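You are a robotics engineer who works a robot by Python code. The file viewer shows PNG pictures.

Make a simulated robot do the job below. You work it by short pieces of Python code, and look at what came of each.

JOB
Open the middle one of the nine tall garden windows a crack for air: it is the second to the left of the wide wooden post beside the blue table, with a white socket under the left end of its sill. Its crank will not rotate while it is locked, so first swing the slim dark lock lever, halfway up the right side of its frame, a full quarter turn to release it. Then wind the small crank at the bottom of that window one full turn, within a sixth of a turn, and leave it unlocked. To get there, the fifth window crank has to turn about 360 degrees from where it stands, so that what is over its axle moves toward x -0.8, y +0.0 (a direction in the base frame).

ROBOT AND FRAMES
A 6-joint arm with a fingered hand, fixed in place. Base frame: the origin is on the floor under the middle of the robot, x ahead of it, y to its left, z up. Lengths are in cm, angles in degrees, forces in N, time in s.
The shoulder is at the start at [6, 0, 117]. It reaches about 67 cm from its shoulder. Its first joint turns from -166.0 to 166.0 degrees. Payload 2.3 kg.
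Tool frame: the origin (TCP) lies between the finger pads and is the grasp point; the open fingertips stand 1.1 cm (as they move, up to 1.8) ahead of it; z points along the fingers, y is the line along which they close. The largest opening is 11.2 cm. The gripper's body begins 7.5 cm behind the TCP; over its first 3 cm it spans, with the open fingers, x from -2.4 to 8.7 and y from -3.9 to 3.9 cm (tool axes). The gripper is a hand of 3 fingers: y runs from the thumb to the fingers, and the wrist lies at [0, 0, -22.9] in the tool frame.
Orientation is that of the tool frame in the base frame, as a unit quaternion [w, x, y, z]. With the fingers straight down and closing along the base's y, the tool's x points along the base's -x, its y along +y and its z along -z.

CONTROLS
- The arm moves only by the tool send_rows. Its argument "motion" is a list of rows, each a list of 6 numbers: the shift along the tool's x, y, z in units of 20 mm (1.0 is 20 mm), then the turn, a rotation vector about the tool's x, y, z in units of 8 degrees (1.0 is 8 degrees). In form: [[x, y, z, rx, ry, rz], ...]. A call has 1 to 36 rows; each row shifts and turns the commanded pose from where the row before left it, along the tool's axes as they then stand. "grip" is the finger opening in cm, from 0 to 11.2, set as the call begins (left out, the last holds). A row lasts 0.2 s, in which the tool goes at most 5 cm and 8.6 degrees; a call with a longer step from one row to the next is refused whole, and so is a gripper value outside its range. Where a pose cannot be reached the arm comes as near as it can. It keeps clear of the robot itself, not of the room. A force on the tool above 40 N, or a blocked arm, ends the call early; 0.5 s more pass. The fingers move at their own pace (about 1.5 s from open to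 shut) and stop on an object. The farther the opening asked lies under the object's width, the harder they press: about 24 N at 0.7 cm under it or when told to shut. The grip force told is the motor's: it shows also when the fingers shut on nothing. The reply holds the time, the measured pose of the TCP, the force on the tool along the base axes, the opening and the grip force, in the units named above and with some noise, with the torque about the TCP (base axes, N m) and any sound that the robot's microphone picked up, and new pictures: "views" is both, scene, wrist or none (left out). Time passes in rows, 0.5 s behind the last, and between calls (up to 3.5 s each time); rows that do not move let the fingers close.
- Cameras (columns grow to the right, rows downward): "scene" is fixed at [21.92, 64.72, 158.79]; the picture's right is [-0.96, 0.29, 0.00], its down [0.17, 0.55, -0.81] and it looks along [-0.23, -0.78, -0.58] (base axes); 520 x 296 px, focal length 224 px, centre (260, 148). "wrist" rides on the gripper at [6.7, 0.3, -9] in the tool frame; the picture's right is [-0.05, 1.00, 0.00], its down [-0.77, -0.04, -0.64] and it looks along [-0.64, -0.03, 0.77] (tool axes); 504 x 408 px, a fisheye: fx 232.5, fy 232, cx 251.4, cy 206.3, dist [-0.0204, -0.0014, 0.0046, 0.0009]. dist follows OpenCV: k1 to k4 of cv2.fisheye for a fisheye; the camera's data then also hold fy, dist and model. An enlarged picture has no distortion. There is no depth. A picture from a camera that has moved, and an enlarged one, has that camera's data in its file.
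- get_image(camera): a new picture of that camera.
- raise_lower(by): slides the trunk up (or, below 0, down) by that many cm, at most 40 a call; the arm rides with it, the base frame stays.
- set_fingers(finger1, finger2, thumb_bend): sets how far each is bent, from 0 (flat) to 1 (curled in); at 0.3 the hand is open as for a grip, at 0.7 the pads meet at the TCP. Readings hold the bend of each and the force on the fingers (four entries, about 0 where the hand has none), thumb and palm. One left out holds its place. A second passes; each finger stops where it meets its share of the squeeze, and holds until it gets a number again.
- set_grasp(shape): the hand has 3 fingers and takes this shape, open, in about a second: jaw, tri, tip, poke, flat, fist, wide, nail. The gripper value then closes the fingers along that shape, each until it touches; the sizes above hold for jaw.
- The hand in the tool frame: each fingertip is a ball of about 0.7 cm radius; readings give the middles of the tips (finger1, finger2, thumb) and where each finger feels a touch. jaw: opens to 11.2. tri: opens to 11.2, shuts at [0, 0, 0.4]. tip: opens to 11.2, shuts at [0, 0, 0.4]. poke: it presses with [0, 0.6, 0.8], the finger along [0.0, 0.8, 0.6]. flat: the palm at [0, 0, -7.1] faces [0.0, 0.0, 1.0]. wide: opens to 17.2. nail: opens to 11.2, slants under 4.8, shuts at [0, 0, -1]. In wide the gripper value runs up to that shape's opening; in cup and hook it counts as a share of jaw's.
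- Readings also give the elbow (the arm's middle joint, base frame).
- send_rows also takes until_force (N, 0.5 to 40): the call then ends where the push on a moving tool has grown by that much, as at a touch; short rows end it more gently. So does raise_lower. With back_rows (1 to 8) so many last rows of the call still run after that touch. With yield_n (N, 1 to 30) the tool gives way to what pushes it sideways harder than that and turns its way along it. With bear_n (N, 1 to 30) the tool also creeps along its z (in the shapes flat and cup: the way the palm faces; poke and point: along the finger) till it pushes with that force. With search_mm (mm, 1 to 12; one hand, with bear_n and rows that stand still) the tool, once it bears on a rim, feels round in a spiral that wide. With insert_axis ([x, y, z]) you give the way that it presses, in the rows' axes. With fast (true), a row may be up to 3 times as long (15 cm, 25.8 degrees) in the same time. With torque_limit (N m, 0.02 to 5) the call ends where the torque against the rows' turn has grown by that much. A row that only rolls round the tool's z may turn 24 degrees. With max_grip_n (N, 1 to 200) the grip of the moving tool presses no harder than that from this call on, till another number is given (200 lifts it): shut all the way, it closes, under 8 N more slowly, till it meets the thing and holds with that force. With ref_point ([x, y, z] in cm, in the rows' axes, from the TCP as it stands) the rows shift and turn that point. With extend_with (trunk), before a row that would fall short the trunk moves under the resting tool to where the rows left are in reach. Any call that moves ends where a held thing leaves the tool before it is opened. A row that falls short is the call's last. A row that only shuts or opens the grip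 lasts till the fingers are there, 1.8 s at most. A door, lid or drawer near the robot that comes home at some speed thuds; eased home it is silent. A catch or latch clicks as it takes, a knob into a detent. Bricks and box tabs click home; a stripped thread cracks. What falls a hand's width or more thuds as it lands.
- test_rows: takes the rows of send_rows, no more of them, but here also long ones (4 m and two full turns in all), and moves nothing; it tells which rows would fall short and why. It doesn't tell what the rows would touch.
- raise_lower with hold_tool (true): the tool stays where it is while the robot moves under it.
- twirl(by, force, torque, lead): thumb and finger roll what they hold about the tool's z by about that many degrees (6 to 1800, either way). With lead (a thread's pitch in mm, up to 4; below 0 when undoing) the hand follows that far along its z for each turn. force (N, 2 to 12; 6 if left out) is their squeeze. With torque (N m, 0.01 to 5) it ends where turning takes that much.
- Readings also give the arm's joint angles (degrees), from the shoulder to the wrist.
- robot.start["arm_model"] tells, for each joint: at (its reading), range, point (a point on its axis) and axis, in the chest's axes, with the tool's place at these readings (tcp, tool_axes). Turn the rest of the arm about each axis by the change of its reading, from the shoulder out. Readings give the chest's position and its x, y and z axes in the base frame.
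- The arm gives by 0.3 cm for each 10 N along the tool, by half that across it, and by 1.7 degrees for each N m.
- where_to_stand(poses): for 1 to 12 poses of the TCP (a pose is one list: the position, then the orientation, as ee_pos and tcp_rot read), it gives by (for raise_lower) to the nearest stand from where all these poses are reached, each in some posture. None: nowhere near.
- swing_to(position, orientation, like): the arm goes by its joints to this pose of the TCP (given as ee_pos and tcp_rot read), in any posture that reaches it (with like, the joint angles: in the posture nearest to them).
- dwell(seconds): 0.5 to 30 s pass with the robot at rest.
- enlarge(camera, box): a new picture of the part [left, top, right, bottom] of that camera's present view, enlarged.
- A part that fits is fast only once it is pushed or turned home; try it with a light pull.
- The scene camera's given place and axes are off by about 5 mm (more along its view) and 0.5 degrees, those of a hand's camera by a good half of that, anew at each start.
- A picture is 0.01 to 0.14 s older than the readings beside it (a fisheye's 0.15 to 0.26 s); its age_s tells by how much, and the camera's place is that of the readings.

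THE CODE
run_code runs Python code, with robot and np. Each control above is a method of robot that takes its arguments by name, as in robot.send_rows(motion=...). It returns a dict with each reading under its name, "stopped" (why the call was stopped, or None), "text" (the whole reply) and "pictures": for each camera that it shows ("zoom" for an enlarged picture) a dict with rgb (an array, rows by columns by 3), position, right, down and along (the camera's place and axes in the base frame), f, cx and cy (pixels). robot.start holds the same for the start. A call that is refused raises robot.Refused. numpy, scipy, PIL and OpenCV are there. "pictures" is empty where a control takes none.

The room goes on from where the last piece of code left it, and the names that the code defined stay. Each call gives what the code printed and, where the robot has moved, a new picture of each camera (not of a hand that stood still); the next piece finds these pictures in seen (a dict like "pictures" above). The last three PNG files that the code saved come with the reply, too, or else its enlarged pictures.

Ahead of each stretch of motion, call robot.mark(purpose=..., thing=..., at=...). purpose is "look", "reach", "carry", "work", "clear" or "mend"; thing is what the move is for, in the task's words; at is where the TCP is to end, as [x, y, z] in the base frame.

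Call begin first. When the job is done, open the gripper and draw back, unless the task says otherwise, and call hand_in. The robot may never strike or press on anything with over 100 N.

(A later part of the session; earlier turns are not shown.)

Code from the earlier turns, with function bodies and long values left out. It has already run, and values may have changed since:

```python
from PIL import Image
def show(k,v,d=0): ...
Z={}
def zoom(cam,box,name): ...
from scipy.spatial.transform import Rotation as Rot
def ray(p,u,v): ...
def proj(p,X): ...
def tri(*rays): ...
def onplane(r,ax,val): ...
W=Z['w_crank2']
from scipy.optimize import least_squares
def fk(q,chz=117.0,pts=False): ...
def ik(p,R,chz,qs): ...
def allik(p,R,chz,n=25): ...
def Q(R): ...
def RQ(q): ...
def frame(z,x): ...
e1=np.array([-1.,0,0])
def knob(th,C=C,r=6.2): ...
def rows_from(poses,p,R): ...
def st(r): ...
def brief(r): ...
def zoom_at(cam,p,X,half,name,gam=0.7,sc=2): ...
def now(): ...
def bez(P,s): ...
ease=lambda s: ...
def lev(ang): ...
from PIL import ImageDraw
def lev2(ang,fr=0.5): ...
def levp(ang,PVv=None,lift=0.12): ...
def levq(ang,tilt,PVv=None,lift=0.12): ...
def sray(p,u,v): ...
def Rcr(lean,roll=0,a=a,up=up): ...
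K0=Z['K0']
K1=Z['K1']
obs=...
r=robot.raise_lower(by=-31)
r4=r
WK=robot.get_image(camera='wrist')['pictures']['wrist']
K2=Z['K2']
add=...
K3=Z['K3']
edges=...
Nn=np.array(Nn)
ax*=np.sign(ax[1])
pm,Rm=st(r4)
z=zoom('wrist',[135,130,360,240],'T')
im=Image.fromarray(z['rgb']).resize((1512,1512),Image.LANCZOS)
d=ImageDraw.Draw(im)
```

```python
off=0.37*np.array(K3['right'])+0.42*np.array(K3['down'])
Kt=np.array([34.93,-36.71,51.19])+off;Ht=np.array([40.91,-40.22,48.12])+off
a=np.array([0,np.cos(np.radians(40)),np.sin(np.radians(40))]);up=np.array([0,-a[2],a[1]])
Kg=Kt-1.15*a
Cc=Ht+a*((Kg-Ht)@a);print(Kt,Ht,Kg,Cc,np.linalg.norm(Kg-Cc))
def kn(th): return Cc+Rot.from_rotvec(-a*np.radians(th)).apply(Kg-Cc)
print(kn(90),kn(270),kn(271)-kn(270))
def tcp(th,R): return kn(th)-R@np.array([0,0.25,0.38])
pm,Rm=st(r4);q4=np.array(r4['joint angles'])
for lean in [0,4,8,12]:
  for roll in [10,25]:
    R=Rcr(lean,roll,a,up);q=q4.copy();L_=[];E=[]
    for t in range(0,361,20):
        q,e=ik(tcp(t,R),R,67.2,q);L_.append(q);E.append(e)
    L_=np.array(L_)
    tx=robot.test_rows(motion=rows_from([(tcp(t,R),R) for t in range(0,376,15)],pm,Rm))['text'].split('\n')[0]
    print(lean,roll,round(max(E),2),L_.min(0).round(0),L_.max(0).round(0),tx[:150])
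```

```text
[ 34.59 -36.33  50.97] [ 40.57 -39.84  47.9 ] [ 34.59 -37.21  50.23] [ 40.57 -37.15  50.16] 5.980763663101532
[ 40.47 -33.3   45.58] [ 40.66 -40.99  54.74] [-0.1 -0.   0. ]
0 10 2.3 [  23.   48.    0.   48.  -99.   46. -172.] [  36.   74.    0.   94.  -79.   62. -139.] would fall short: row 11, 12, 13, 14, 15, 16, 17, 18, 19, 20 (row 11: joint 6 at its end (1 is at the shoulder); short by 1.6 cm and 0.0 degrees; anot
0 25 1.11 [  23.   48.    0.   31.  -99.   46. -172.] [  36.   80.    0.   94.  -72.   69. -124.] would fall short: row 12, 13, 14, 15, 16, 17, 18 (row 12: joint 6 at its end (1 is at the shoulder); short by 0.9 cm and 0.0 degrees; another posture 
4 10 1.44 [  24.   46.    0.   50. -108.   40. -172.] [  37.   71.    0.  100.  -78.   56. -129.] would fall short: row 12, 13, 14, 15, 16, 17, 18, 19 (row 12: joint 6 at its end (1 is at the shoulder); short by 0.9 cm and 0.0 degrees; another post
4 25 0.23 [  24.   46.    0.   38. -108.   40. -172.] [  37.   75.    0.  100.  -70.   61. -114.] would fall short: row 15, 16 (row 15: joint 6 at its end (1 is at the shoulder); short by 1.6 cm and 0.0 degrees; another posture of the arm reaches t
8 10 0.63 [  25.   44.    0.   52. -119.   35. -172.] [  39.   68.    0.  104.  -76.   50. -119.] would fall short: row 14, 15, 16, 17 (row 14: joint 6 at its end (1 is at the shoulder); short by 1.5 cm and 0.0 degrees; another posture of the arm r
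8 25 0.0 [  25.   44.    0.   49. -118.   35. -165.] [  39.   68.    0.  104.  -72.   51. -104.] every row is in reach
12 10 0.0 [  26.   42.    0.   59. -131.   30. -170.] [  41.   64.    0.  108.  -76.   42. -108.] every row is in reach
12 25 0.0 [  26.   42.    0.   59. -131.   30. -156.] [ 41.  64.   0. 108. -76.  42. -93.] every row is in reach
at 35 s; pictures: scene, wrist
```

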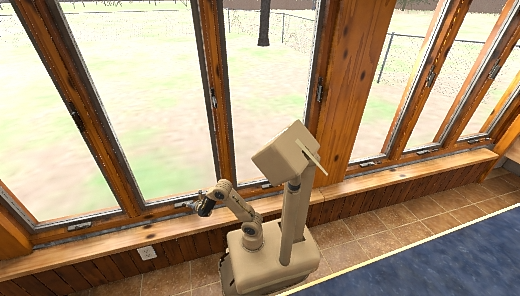

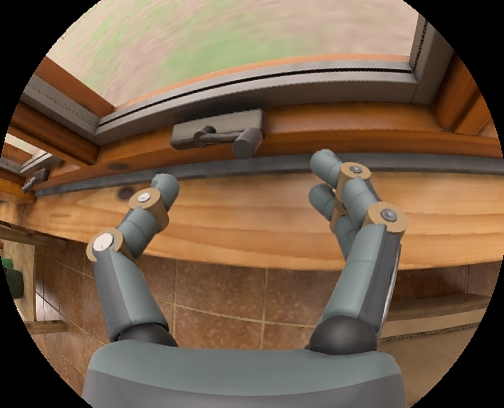

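```python
from scipy.spatial.transform import Slerp
Rk=Rcr(10,25,a,up);Gk=tcp(0,Rk)
sl=Slerp([0,1],Rot.from_matrix([Rm,Rk]))
N=9
poses=[(bez([pm,Gk+5*a,Gk+3*a,Gk],ease(k/N)),sl(min(1,ease(k/N)*1.3)).as_matrix()) for k in range(1,N+1)]
rows=rows_from(poses,pm,Rm)
t=robot.test_rows(motion=rows_from(poses+[(tcp(t,Rk),Rk) for t in range(15,376,15)],pm,Rm))['text'];print(Gk,t)
if 'every row' in t:
    robot.mark(purpose='reach',thing='window crank',at=[float(v) for v in Gk])
    r=robot.send_rows(motion=rows,grip=4.5,until_force=8,views='wrist');print(r['text']);r5=r
    z=zoom('wrist',[150,110,350,280],'U')
    im=Image.fromarray(z['rgb']).point(lambda v:255*(v/255)**0.7).resize((1008,1008),Image.LANCZOS);d=ImageDraw.Draw(im)
    o2=0.37*np.array(z['right'])+0.42*np.array(z['down'])
    for X in [Kt,Ht]:
        u,v=proj(z,X-o2)*2;d.ellipse([u-5,v-5,u+5,v+5],outline=(255,0,0))
    im.save('U.png')
```

```text
[ 34.74 -36.96  50.58] every row is in reach
fingertips at the last pose, as now bent (base frame): [[31.0, -36.4, 48.1], [31.8, -35.2, 46.7], [38.5, -36.9, 50.8]]
clock: 39.4
ee_pos: [34.73, -37.03, 50.72]
tcp_rot: [-0.158, -0.515, 0.742, -0.399]
wrist_force: [0.0, 0.5, -0.6]
ft_torque: [0.01, -0.03, 0.0]
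opening: 4.53
finger_force: 0.2
shape: jaw
bend: [0.54, 0.54, 0.53]
finger forces: [0.0, 0.1, 0.0, 0.0, 0.0, 0.0]
fingertips: [[1.03, 2.85, 0.38], [-1.0, 2.89, 0.44], [-0.05, -2.97, 0.32]]
joint angles: [38.7, 44.4, 0.0, 104.3, -121.0, 36.0, -104.2]
elbow: [20.2, -11.33, 81.71]
joints allow a turn about the tool's z of: [270.0, -60.0]
trunk travel left (down, up): [-2.6, 56.4]
chest position: [-0.06, -0.02, 67.29]
chest axes: [[1.0, 0.0, 0.0005], [0.0, 1.0, -0.0003], [-0.0005, 0.0003, 1.0]]
U {'position': array([ 29.93, -34.59,  60.58]), 'right': array([-0.87,  0.18, -0.46]), 'down': array([ 0.24,  0.97, -0.08]), 'along': array([ 0.43, -0.18, -0.89]), 'f': 509.6, 'cx': 255.9, 'cy': 283.2, 'age_s': 0.209, 'rgb': (504, 504, 3)}
at 39 s; pictures: scene, wrist, U.png
```

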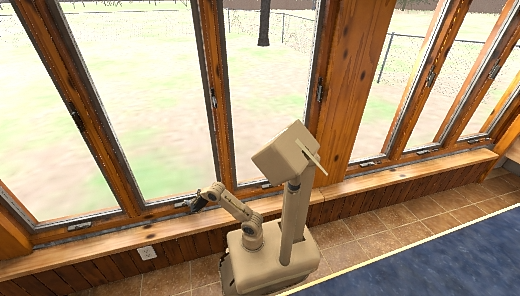

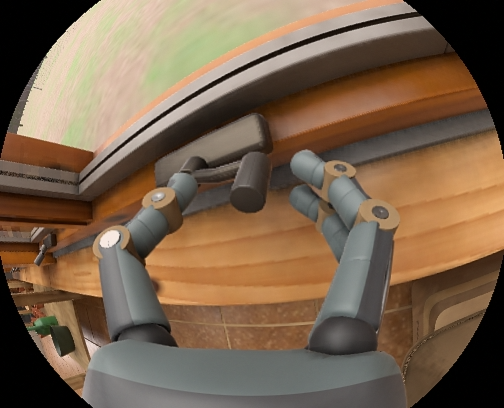

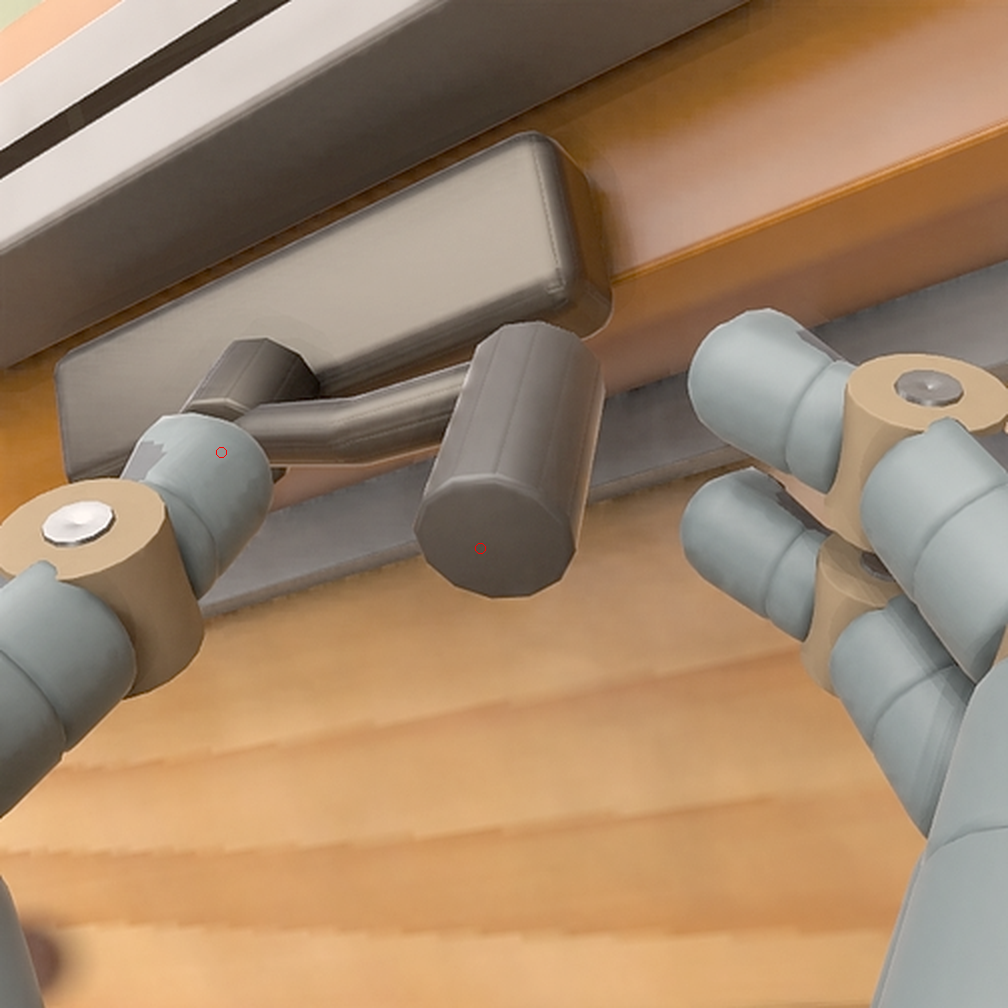

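```python
U=Z['U']
def cray(p,u,v):
    o,d=ray(p,u,v);return o+0.37*np.array(p['right'])+0.42*np.array(p['down']),d
print(proj(U,Kt-o2)*2)
X,res=tri(cray(U,494/2,536/2),cray(K3,731/2,699/2),cray(K1,676/2,688/2));print(X,res)
print(tri(cray(U,494/2,536/2),cray(K3,731/2,699/2)))
pm,Rm=st(r5)
print('top in tool',Rm.T@(X-pm),'grasp pt',Rm.T@(X-1.15*a-pm))
dist=(X-o2-U['position'])@U['along'];print('dia',160/2/U['f']*dist)
```

```text
[480.43 548.79]
[ 34.63 -36.44  50.69] [0.1, 0.12, 0.2]
(array([ 34.49, -36.46,  50.85]), [0.03, 0.03])
top in tool [-0.35  0.19 -0.44] grasp pt [-0.27  0.38  0.69]
dia 1.7437512770030683
at 39 s; pictures: none, as the robot has not moved
```

```python
dk=Rk@np.array([-0.18,0.05,0.25]);print(dk)
robot.mark(purpose='work',thing='window crank',at=[float(v) for v in Gk+dk])
r=robot.send_rows(motion=rows_from([(Gk+dk,Rk)],Gk,Rk)+[[0]*6]*7,grip=0,max_grip_n=14,views='wrist');print(r['text']);r6=r
```

```text
[ 0.07 -0.07 -0.3 ]
clock: 41.5
ee_pos: [34.73, -37.12, 50.29]
tcp_rot: [-0.158, -0.515, 0.742, -0.399]
wrist_force: [0.1, 0.3, -0.1]
mean force: [0.07, -0.09, 0.11]
ft_torque: [-0.01, -0.03, 0.01]
opening: 1.37
finger_force: 7.3
shape: jaw
bend: [0.67, 0.63, 0.65]
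finger forces: [0.4, 0.1, 0.0, 0.0, 0.7, 0.0]
fingertips: [[1.02, 1.07, 0.49], [-0.97, 1.56, 0.32], [0.03, -1.36, 0.27]]
touch: [[0.44, 0.73, 0.53], -, [-0.05, -0.64, 0.25]]
joint angles: [38.7, 45.0, 0.0, 104.1, -121.7, 36.3, -103.5]
elbow: [20.06, -11.36, 81.37]
joints allow a turn about the tool's z of: [270.0, -70.0]
trunk travel left (down, up): [-2.6, 56.4]
chest position: [-0.07, -0.02, 67.29]
chest axes: [[1.0, 0.0, 0.0005], [0.0, 1.0, -0.0003], [-0.0005, 0.0003, 1.0]]
at 41 s; pictures: scene, wrist
```

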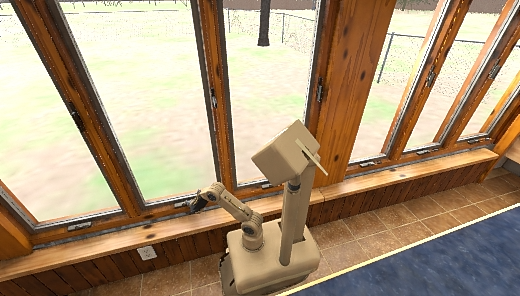

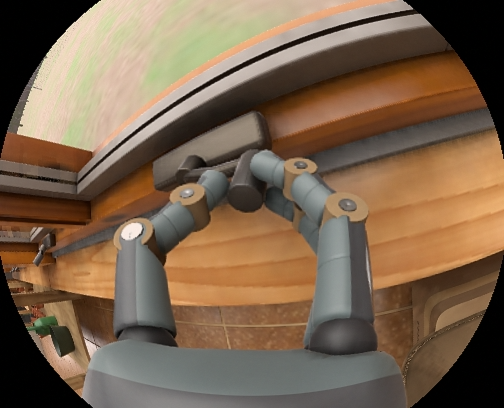

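```python
def tcp2(th): return tcp(th,Rk)+dk
def wind(t0,t1,step,**kw):
    ts=np.linspace(t0,t1,int(np.ceil(abs(t1-t0)/step))+1)[1:]
    return robot.send_rows(motion=rows_from([(tcp2(t),Rk) for t in ts],tcp2(t0),Rk),**kw)
r=wind(0,45,5,until_force=12,views='wrist');print(r['text']);r7=r
z=zoom('wrist',[130,70,350,260],'V')
```

```text
clock: 43.9
ee_pos: [36.49, -34.44, 47.14]
tcp_rot: [-0.158, -0.512, 0.744, -0.4]
wrist_force: [1.1, -2.6, 6.2]
ft_torque: [0.06, -0.05, -0.07]
opening: 1.11
finger_force: 14.7
shape: jaw
bend: [0.72, 0.65, 0.66]
finger forces: [1.9, 9.9, 0.0, 0.0, 15.0, 0.1]
fingertips: [[0.95, 0.5, 0.2], [-1.01, 1.37, 0.2], [-0.06, -1.07, 0.32]]
touch: [[0.58, 0.41, 0.32], [-0.87, 1.04, 0.46], [-0.14, -0.69, 0.19]]
joint angles: [32.9, 51.2, 0.0, 103.1, -123.7, 41.7, -97.9]
elbow: [22.6, -10.47, 79.23]
joints allow a turn about the tool's z of: [270.0, -70.0]
trunk travel left (down, up): [-2.6, 56.4]
chest position: [-0.08, 0.0, 67.29]
chest axes: [[1.0, 0.0, 0.0008], [0.0, 1.0, -0.0006], [-0.0008, 0.0006, 1.0]]
V {'position': array([ 31.7 , -31.87,  57.26]), 'right': array([-0.87,  0.18, -0.46]), 'down': array([ 0.25,  0.97, -0.08]), 'along': array([ 0.43, -0.18, -0.88]), 'f': 418.6, 'cx': 283.7, 'cy': 356.7, 'age_s': 0.184, 'rgb': (504, 504, 3)}
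at 44 s; pictures: scene, wrist, V.png
```

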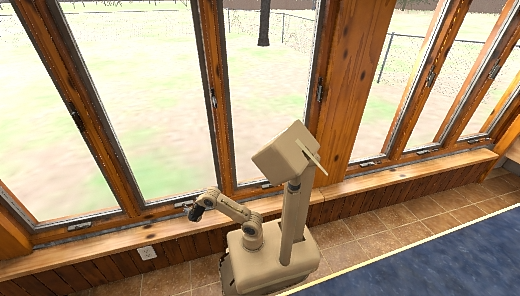

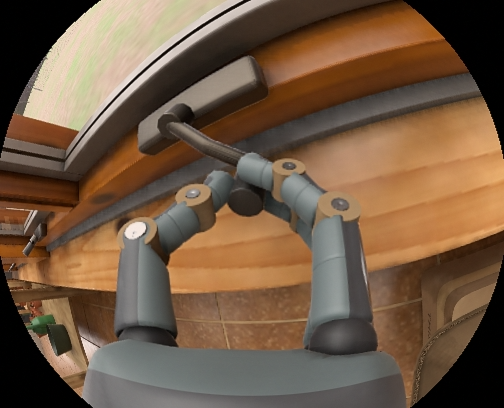

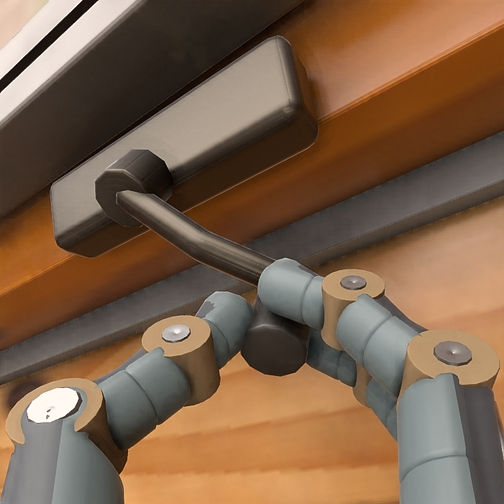

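```python
z=zoom('wrist',[215,160,280,225],'V2')
Image.fromarray(z['rgb']).point(lambda v:255*(v/255)**0.55).resize((1008,1008),Image.LANCZOS).save('V2.png')
z=zoom('wrist',[135,85,215,165],'V3')
Image.fromarray(z['rgb']).point(lambda v:255*(v/255)**0.6).resize((1008,1008),Image.LANCZOS).save('V3.png')
for rr,kt in [(r6,[-0.25,0.22,0.35]),(r7,[-0.36,0.24,0.32])]:
    p,R=st(rr);X=p+R@np.array(kt);dX=X-Cc
    print(X,'e1',dX@e1,'up',dX@up,'a',dX@a,'r',np.hypot(dX@e1,dX@up),'ang',np.degrees(np.arctan2(-dX@up,dX@e1)))
print(tcp2(45),r7['ee_pos'])
```

```text
V2 {'position': array([ 31.7 , -31.87,  57.26]), 'right': array([-0.87,  0.18, -0.46]), 'down': array([ 0.25,  0.97, -0.08]), 'along': array([ 0.43, -0.18, -0.88]), 'f': 1763.8, 'cx': 282.5, 'cy': 360.0, 'age_s': 0.184, 'rgb': (504, 504, 3)}
V3 {'position': array([ 31.7 , -31.87,  57.26]), 'right': array([-0.87,  0.18, -0.46]), 'down': array([ 0.25,  0.97, -0.08]), 'along': array([ 0.43, -0.18, -0.88]), 'f': 1079.0, 'cx': 672.7, 'cy': 699.5, 'age_s': 0.184, 'rgb': (504, 504, 3)}
[ 34.7  -37.19  49.81] e1 5.864359723601282 up -0.23580686363932163 a -0.255511961784242 r 5.869098725080055 ang 2.3026321907468748
[ 36.49 -34.42  46.6 ] e1 4.078977175942683 up -4.479357861493866 a -0.19317729769341221 r 6.058275468579176 ang 47.678489412814805
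[ 36.5  -34.29  47.02] [36.49, -34.44, 47.14]
at 44 s; pictures: V2.png, V3.png
```

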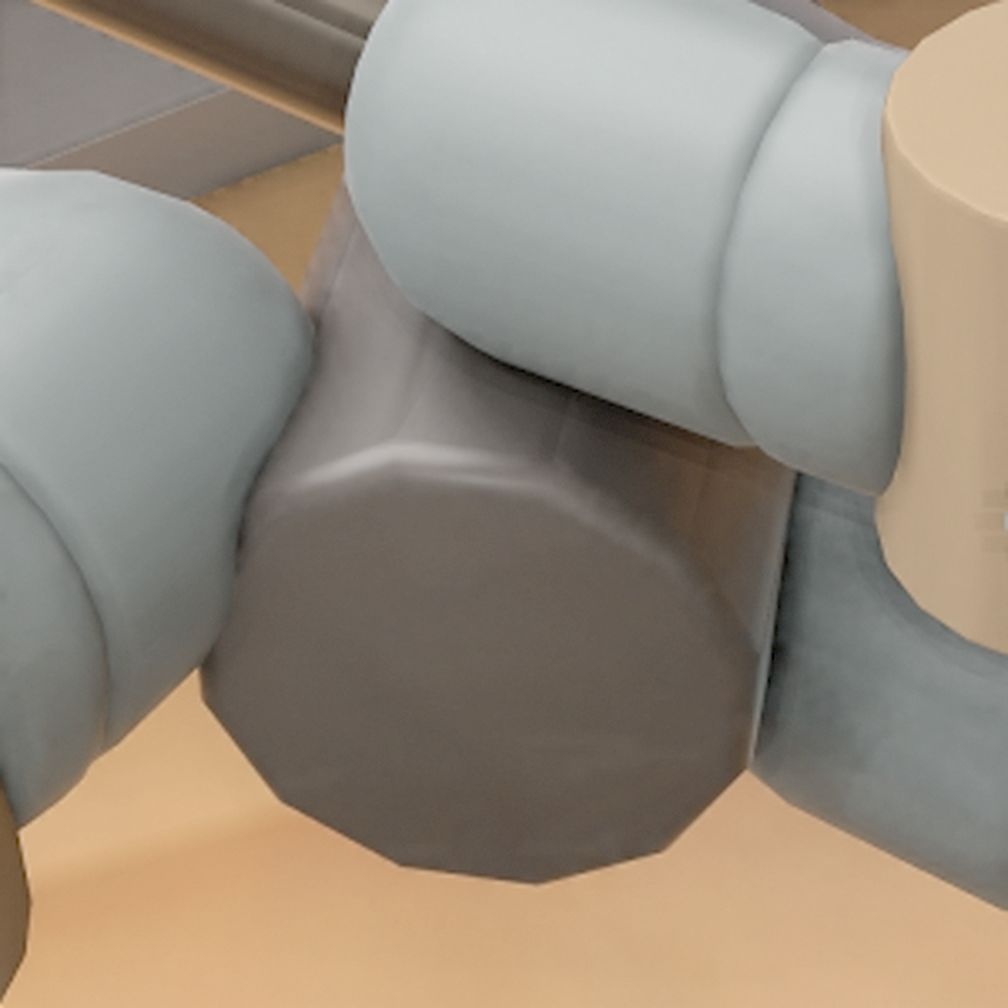

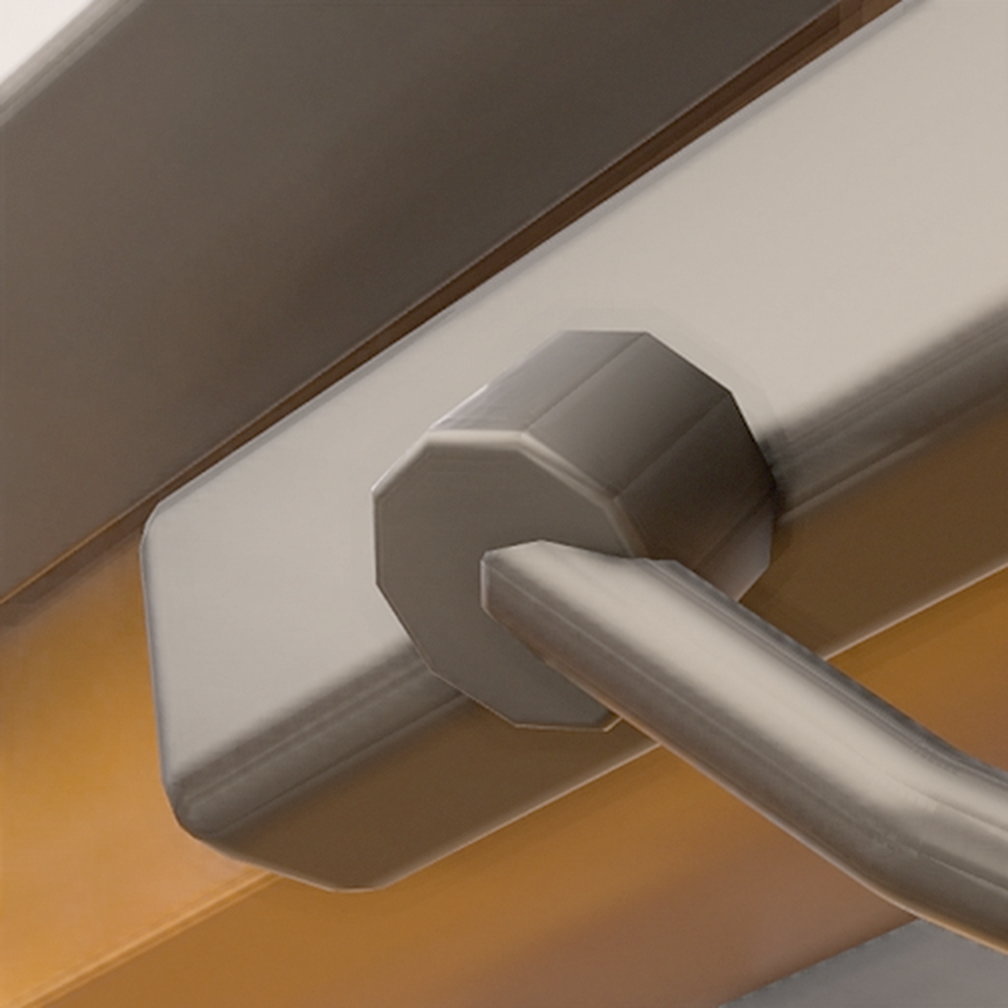

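```python
V3=Z['V3']
print(tri(cray(V3,519/2,580/2),cray(K3,383/2,602/2),cray(K1,338/2,507/2)),Ht)
print(tri(cray(V3,519/2,580/2),cray(K3,383/2,602/2)))
kt=np.array([-0.36,0.24,0.32])
p7,R7=st(r7);X7=p7+R7@kt
C2=Cc-0.2*a-0.15*up+0.0*e1
dX=X7-C2;rad=np.hypot(dX@e1,dX@up);th7=np.degrees(np.arctan2(-dX@up,dX@e1));print(rad,th7)
def pose3(th,k=0.84,rad=5.93):
    R=Rcr(10,25+k*(th-th7),a,up)
    return C2+rad*(np.cos(np.radians(th))*e1-np.sin(np.radians(th))*up)-R@kt,R
q=np.array(r7['joint angles'])
corners=np.array([[8.7,y,z] for y in (-3.9,3.9) for z in (-7.5,-10.5)]+[[x,y,z] for x in (-2.4,2.4) for y,z in [(5.5,-4),(-5.5,-4),(3,-1),(-3,-1),(3.9,-9),(-3.9,-9)]])
for th in list(np.arange(th7,362,22.5))+[362]:
    p,R=pose3(th);q,e=ik(p,R,67.2,q);Pw=p+corners@R.T
    print(round(th),p,q.round(0),round(e,2),'min y %.1f min z %.1f'%(Pw[:,1].min(),Pw[:,2].min()))
ts=np.linspace(th7,362,33)[1:]
print(robot.test_rows(motion=rows_from([pose3(t) for t in ts],tcp2(45),Rk))['text'])
print(pose3(th7)[0],tcp2(45))
print('sill',tri(cray(K2,262/2,835/2),ray(Z['K1'] ,0,0))[0] if False else '')
```

```text
(array([ 40.57, -39.83,  47.88]), [0.02, 0.17, 0.15]) [ 40.57 -39.84  47.9 ]
(array([ 40.33, -39.7 ,  48.11]), [0.08, 0.08])
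5.948226146906326 46.70563120626884
47 [ 36.51 -34.45  47.15] [  33.   51.    0.  104. -124.   42.  -99.] 0.0 min y -35.7 min z 45.0
69 [ 38.33 -33.68  46.19] [  30.   54.    0.   99. -119.   42.  -83.] 0.0 min y -35.3 min z 43.8
92 [ 40.48 -33.42  45.84] [  28.   58.    0.   91. -111.   43.  -71.] 0.0 min y -35.2 min z 43.7
114 [ 42.62 -33.71  46.16] [  27.   61.    0.   83. -103.   43.  -61.] 0.0 min y -35.3 min z 44.4
137 [ 44.43 -34.51  47.09] [ 27.  63.   0.  74. -94.  43. -54.] 0.0 min y -35.8 min z 44.9
159 [ 45.63 -35.69  48.48] [ 27.  64.   0.  66. -86.  44. -46.] 0.0 min y -37.3 min z 46.1
182 [ 46.02 -37.06  50.12] [ 29.  65.   0.  60. -81.  45. -36.] 0.0 min y -38.8 min z 47.6
204 [ 45.56 -38.42  51.76] [ 31.  63.   0.  59. -77.  44. -22.] 0.0 min y -40.1 min z 49.2
227 [ 44.32 -39.55  53.13] [ 33.  60.   0.  62. -76.  42.  -4.] 0.0 min y -40.8 min z 50.9
249 [ 42.48 -40.28  54.03] [ 35.  55.   0.  69. -79.  39.  18.] 0.0 min y -41.2 min z 51.4
272 [ 40.34 -40.49  54.33] [ 37.  50.   0.  77. -84.  36.  43.] 0.0 min y -41.9 min z 52.0
294 [ 38.22 -40.16  53.96] [ 39.  47.   0.  86. -93.  33.  73.] 0.0 min y -41.9 min z 51.7
317 [ 36.46 -39.32  53.  ] [  40.   44.    0.   94. -104.   33.  104.] 0.0 min y -41.1 min z 51.0
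339 [ 35.32 -38.12  51.59] [  39.   44.    0.  101. -115.   34.  135.] 0.0 min y -39.6 min z 49.6
362 [ 35.   -36.73  49.95] [  38.   45.    0.  105. -122.   37.  162.] 0.0 min y -38.1 min z 47.7
362 [ 35.   -36.71  49.93] [  38.   45.    0.  105. -122.   37.  162.] 0.0 min y -38.1 min z 47.6
every row is in reach
fingertips at the last pose, as now bent (base frame): [[35.7, -37.3, 50.5], [33.6, -37.8, 50.3], [35.4, -36.3, 49.0]]
[ 36.51 -34.45  47.15] [ 36.5  -34.29  47.02]
sill
at 44 s; pictures: scene, wrist
```

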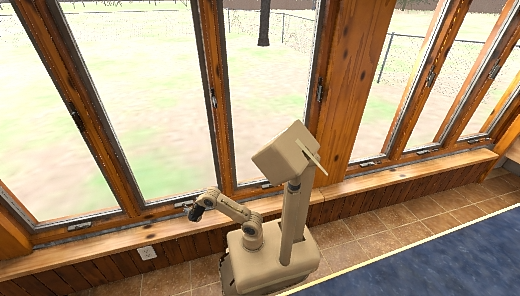

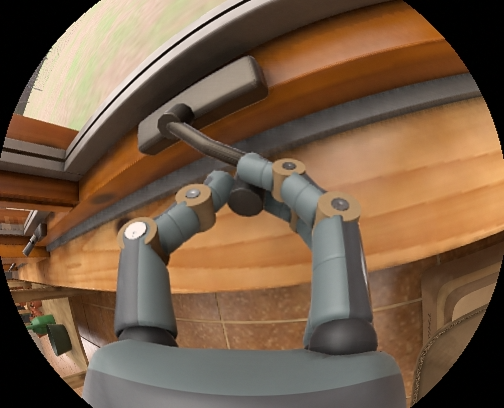

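```python
Xs,res=tri(cray(K2,262/2,835/2),sray(robot.start['pictures']['scene'],443/3,680/3));print('sill knot',Xs,res)
assert Xs[2]<42.5
P3=lambda t:pose3(t,0.82)
robot.mark(purpose='work',thing='window crank',at=[float(v) for v in P3(361)[0]])
ts=np.linspace(th7,180,15)[1:]
r=robot.send_rows(motion=rows_from([P3(t) for t in ts],tcp2(45),Rk),until_force=12,views='wrist');print(r['text']);r8=r
def dec(r,th):
    F=np.array(r['wrist_force']);ro=np.cos(np.radians(th))*e1-np.sin(np.radians(th))*up;tt=-np.sin(np.radians(th))*e1-np.cos(np.radians(th))*up
    print('F tang %.1f rad %.1f ax %.1f'%(F@tt,F@ro,F@a),'cmd',P3(th)[0])
dec(r,180)
z=zoom('wrist',[130,70,350,260],'V4')
```

```text
sill knot [ 64.8  -38.88  36.75] [0.39, 0.39]
clock: 49.4
ee_pos: [45.99, -37.12, 50.04]
tcp_rot: [0.233, 0.307, 0.848, -0.363]
wrist_force: [2.9, 0.6, 0.5]
ft_torque: [0.04, -0.01, -0.07]
opening: 1.03
finger_force: 14.5
shape: jaw
bend: [0.7, 0.62, 0.68]
finger forces: [3.3, 12.6, 0.0, 0.0, 9.0, 0.0]
fingertips: [[1.03, 0.64, 0.37], [-1.03, 1.79, 0.38], [-0.08, -0.73, 0.11]]
touch: [[0.55, 0.56, 0.6], [-0.73, 1.44, 0.38], [-0.1, -0.24, 0.24]]
joint angles: [28.6, 65.5, 0.0, 59.7, -81.3, 44.8, -39.0]
elbow: [25.22, -10.61, 74.03]
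joints allow a turn about the tool's z of: [210.0, -130.0]
trunk travel left (down, up): [-2.6, 56.4]
chest position: [-0.07, -0.01, 67.38]
chest axes: [[1.0, 0.0, -0.0005], [0.0, 1.0, 0.0], [0.0005, 0.0, 1.0]]
F tang -0.0 rad 2.9 ax 0.8 cmd [ 46.02 -36.97  50.01]
V4 {'position': array([ 39.81, -27.74,  51.38]), 'right': array([ 0.72,  0.53, -0.44]), 'down': array([0.41, 0.19, 0.89]), 'along': array([ 0.56, -0.82, -0.08]), 'f': 418.6, 'cx': 283.7, 'cy': 356.7, 'age_s': 0.202, 'rgb': (504, 504, 3)}
at 49 s; pictures: scene, wrist, V4.png
```

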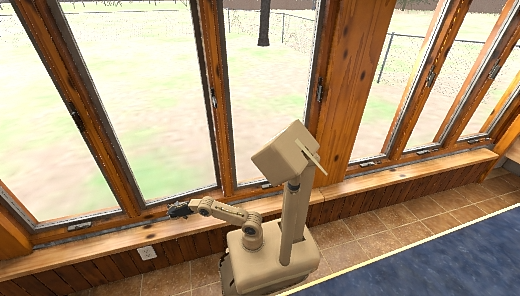

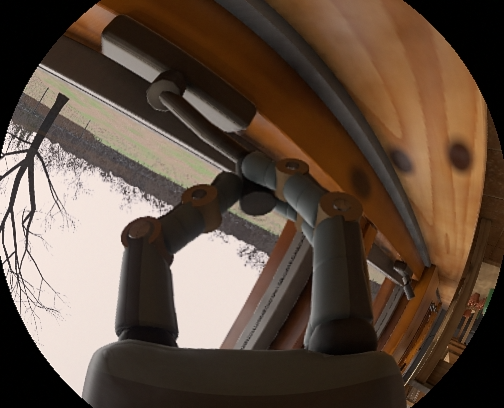

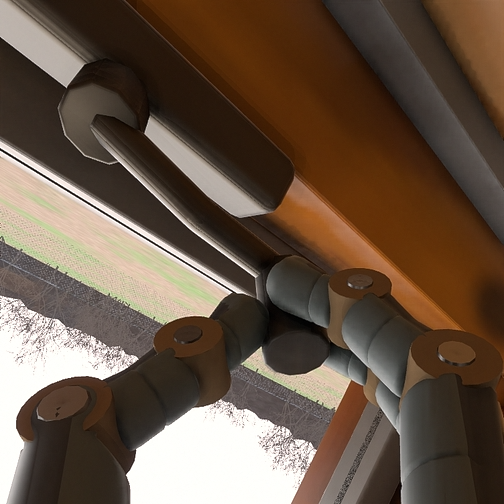

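```python
def circ(P):
    P=np.array(P);A_=2*(P[1:]-P[0]);b=(P[1:]**2).sum(1)-(P[0]**2).sum();return np.linalg.solve(A_,b)
kt8=np.r_[circ([t[:2] for t in r8['touch']]),0.33];print(kt8)
p8,R8=st(r8);X8=p8+R8@kt8
p6,R6=st(r6);X6=p6+R6@np.array([-0.25,0.22,0.35])
uv=[[(X-Cc)@e1,(X-Cc)@up] for X in (X6,X7,X8)];print(np.array(uv),(X8-Cc)@a)
s=least_squares(lambda c:np.r_[[np.hypot(u-c[0],v-c[1])-c[2] for u,v in uv],0.7*(c[2]-6),0.5*(c[1]+0.1)],[0,0,6]).x;print(s)
C3=Cc+s[0]*e1+s[1]*up-0.2*a
ang=lambda X:np.degrees(np.arctan2(-(X-C3)@up,(X-C3)@e1))
th0=ang(X6);th8=ang(X8)%360;print(th0,th8)
kt4=0.7*kt8+0.3*kt
roll8=25+0.82*(180-th7)
def P4(th):
    R=Rcr(10,roll8+0.81*(th-th8),a,up)
    return C3+s[2]*(np.cos(np.radians(th))*e1-np.sin(np.radians(th))*up)-R@kt4,R
print(P4(th8)[0],P3(180)[0])
end=360+th0+1
ts=np.linspace(th8,end,20)[1:]
rows=rows_from([P4(t) for t in ts],*P3(180))
t=robot.test_rows(motion=rows)['text'];print(t, max(np.linalg.norm(x[3:])*8 for x in rows))
if 'every row' in t and np.linalg.norm(P4(th8)[0]-P3(180)[0])<0.5:
    r=robot.send_rows(motion=rows,until_force=12,views='both');print(r['text']);r9=r
    z=zoom('wrist',[130,70,350,260],'V5')
```

```text
[-0.35  0.63  0.33]
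[[ 5.86 -0.24]
 [ 4.08 -4.48]
 [-6.16 -0.31]] -0.26318851653935665
[-0.14 -0.16  6.02]
0.734772099635593 178.57146421888123
[ 46.07 -37.01  50.02] [ 46.02 -36.97  50.01]
every row is in reach
fingertips at the last pose, as now bent (base frame): [[35.9, -37.2, 50.2], [33.7, -38.0, 50.5], [35.2, -36.2, 49.1]] 7.808541020179624
clock: 57.0
ee_pos: [34.91, -36.71, 49.85]
tcp_rot: [0.411, 0.9, -0.068, 0.128]
wrist_force: [-1.7, -4.1, 2.0]
ft_torque: [-0.03, -0.05, -0.11]
opening: 1.04
finger_force: 14.2
shape: jaw
bend: [0.69, 0.66, 0.67]
finger forces: [6.4, 13.9, 0.1, 0.0, 8.8, 0.1]
fingertips: [[1.01, 0.89, 0.39], [-1.09, 1.35, 0.2], [0.04, -1.08, 0.37]]
touch: [[0.59, 0.54, 0.35], [-0.68, 1.05, 0.36], [-0.13, -0.52, 0.29]]
joint angles: [37.7, 46.1, 0.0, 103.9, -122.1, 37.4, 155.3]
elbow: [20.88, -11.4, 80.96]
joints allow a turn about the tool's z of: [10.0, -320.0]
trunk travel left (down, up): [-2.6, 56.4]
chest position: [-0.01, 0.04, 67.26]
chest axes: [[1.0, 0.0, 0.0007], [0.0, 1.0, -0.0001], [-0.0007, 0.0001, 1.0]]
V5 {'position': array([ 39.76, -30.31,  57.68]), 'right': array([-0.27, -0.65,  0.71]), 'down': array([-0.84,  0.52,  0.16]), 'along': array([-0.47, -0.55, -0.69]), 'f': 418.6, 'cx': 283.7, 'cy': 356.7, 'age_s': 0.183, 'rgb': (504, 504, 3)}
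at 57 s; pictures: scene, wrist, V5.png
```

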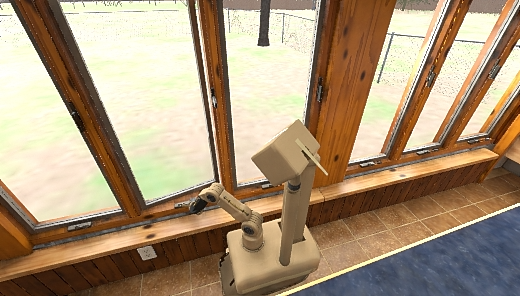

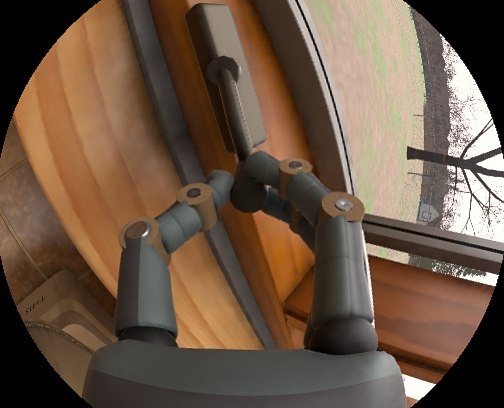

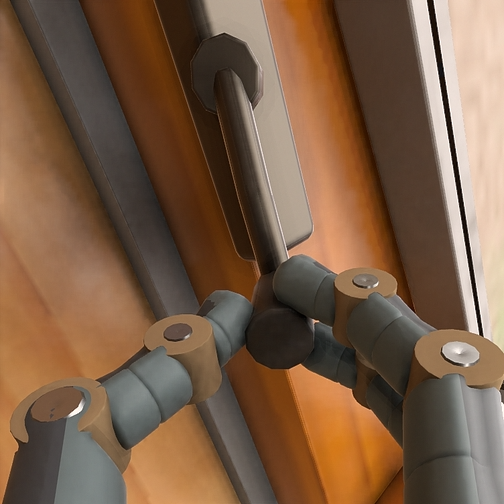

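```python
kt9=np.r_[circ([t[:2] for t in r9['touch']]),0.33];p9,R9=st(r9);X9=p9+R9@kt9
print(kt9,X9,'turned',360+ang(X9)-th0)
pe,Re=P4(end)
out=pe+11*a+np.array([-2.5,0,2.0])
poses=[(bez([pe,pe+5*a,out],ease(k/7)),Re) for k in range(1,8)]
rows=rows_from(poses,pe,Re)
t=robot.test_rows(motion=rows)['text'];print(t)
if 'every row' in t:
    robot.mark(purpose='clear',thing='window crank',at=[float(v) for v in out])
    r=robot.send_rows(motion=[[0]*6]*3+rows,grip=8,views='both');print(r['text'])
    z=zoom_at('wrist',r['pictures']['wrist'],[38,-39,49.5],60,'fin_w')
    zoom('scene',[130,150,240,235],'fin_s')
    zoom('scene',[203,90,225,112],'fin_l')
```

```text
[-0.23  0.32  0.33] [ 34.67 -37.17  49.81] turned 360.1598447206916
every row is in reach
fingertips at the last pose, as now bent (base frame): [[33.4, -28.9, 59.4], [31.3, -29.1, 59.3], [32.8, -27.6, 57.8]]
clock: 61.4
ee_pos: [32.49, -28.04, 58.73]
tcp_rot: [0.411, 0.901, -0.064, 0.127]
wrist_force: [0.2, -0.5, 0.7]
ft_torque: [0.04, 0.01, 0.02]
opening: 8.06
finger_force: 0.2
shape: jaw
bend: [0.42, 0.41, 0.41]
finger forces: [0.0, 0.0, 0.0, 0.0, 0.1, 0.0]
fingertips: [[0.99, 4.71, 0.41], [-0.95, 4.71, 0.47], [0.05, -4.82, 0.37]]
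joint angles: [25.7, 17.8, 0.0, 125.1, -101.9, 43.3, 139.0]
elbow: [15.04, -3.96, 88.1]
joints allow a turn about the tool's z of: [30.0, -310.0]
trunk travel left (down, up): [-2.8, 56.2]
chest position: [0.0, 0.08, 67.26]
chest axes: [[1.0, 0.0, 0.0006], [0.0, 1.0, -0.0007], [-0.0006, 0.0007, 1.0]]
fin_s {'position': array([ 21.92,  64.72, 158.79]), 'right': array([-0.96,  0.29,  0.  ]), 'down': array([ 0.17,  0.55, -0.81]), 'along': array([-0.23, -0.78, -0.58]), 'f': 781.4, 'cx': 521.2, 'cy': -7.0, 'age_s': 0.031, 'rgb': (296, 520, 3)}
fin_l {'position': array([ 21.92,  64.72, 158.79]), 'right': array([-0.96,  0.29,  0.  ]), 'down': array([ 0.17,  0.55, -0.81]), 'along': array([-0.23, -0.78, -0.58]), 'f': 3019.2, 'cx': 878.9, 'cy': 780.4, 'age_s': 0.031, 'rgb': (296, 520, 3)}
at 61 s; pictures: scene, wrist, fin_w.png, fin_s.png, fin_l.png
```

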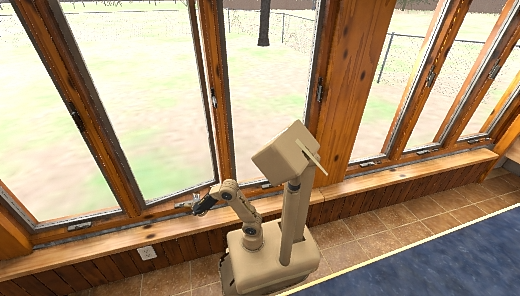

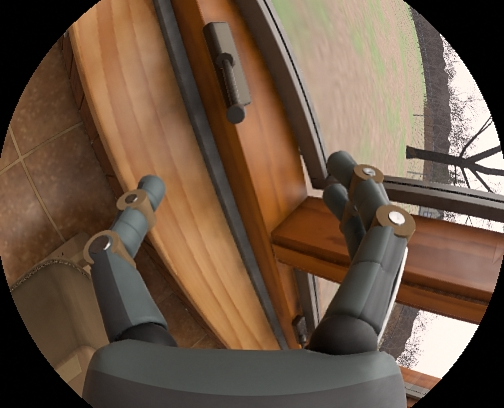

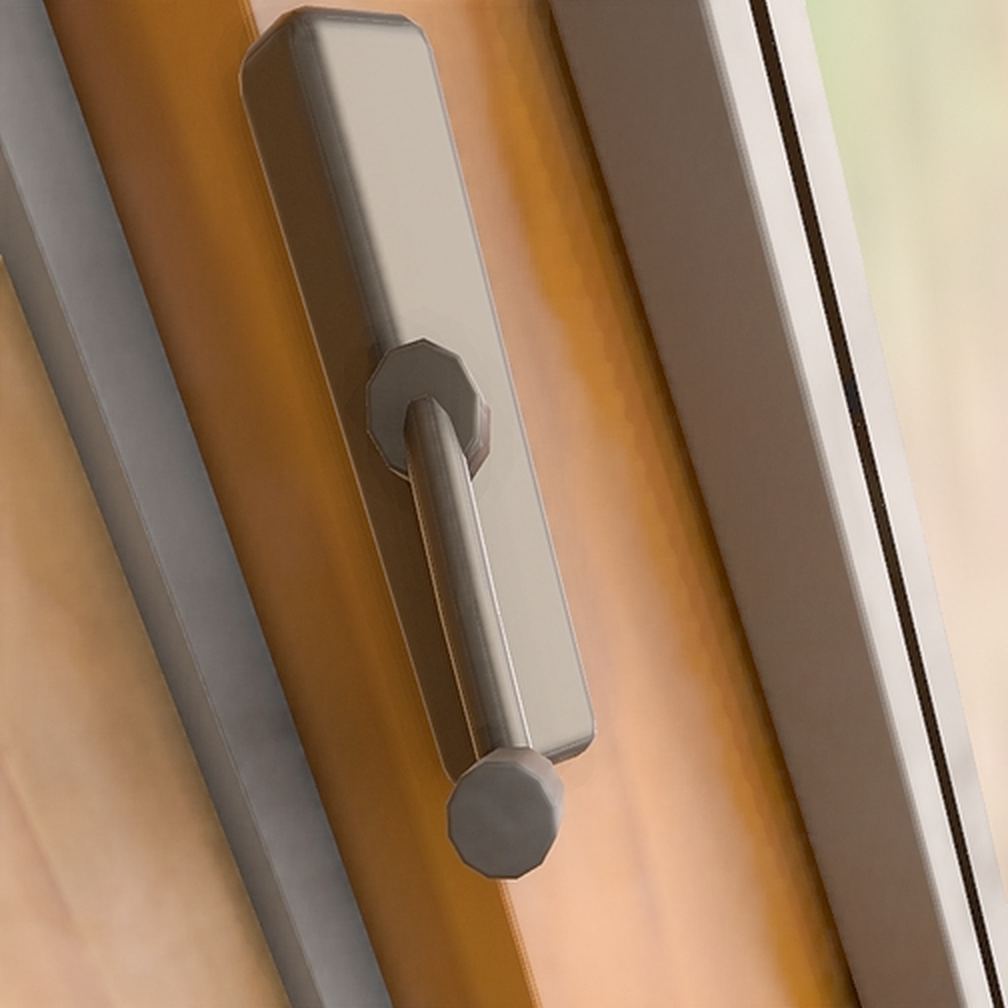

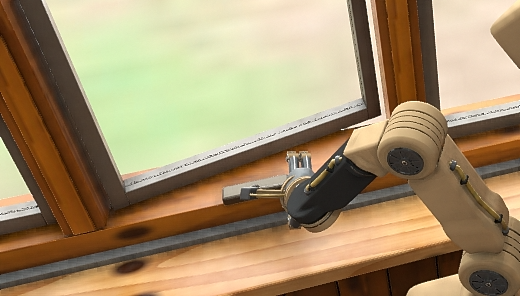

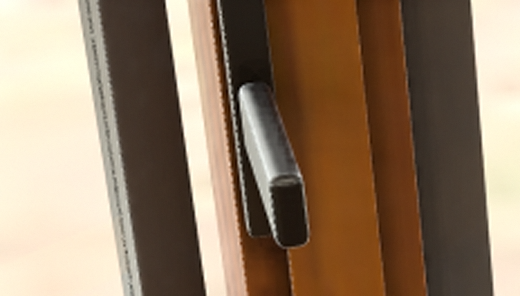

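Request:
hand_in()

```text
Handed in.
```

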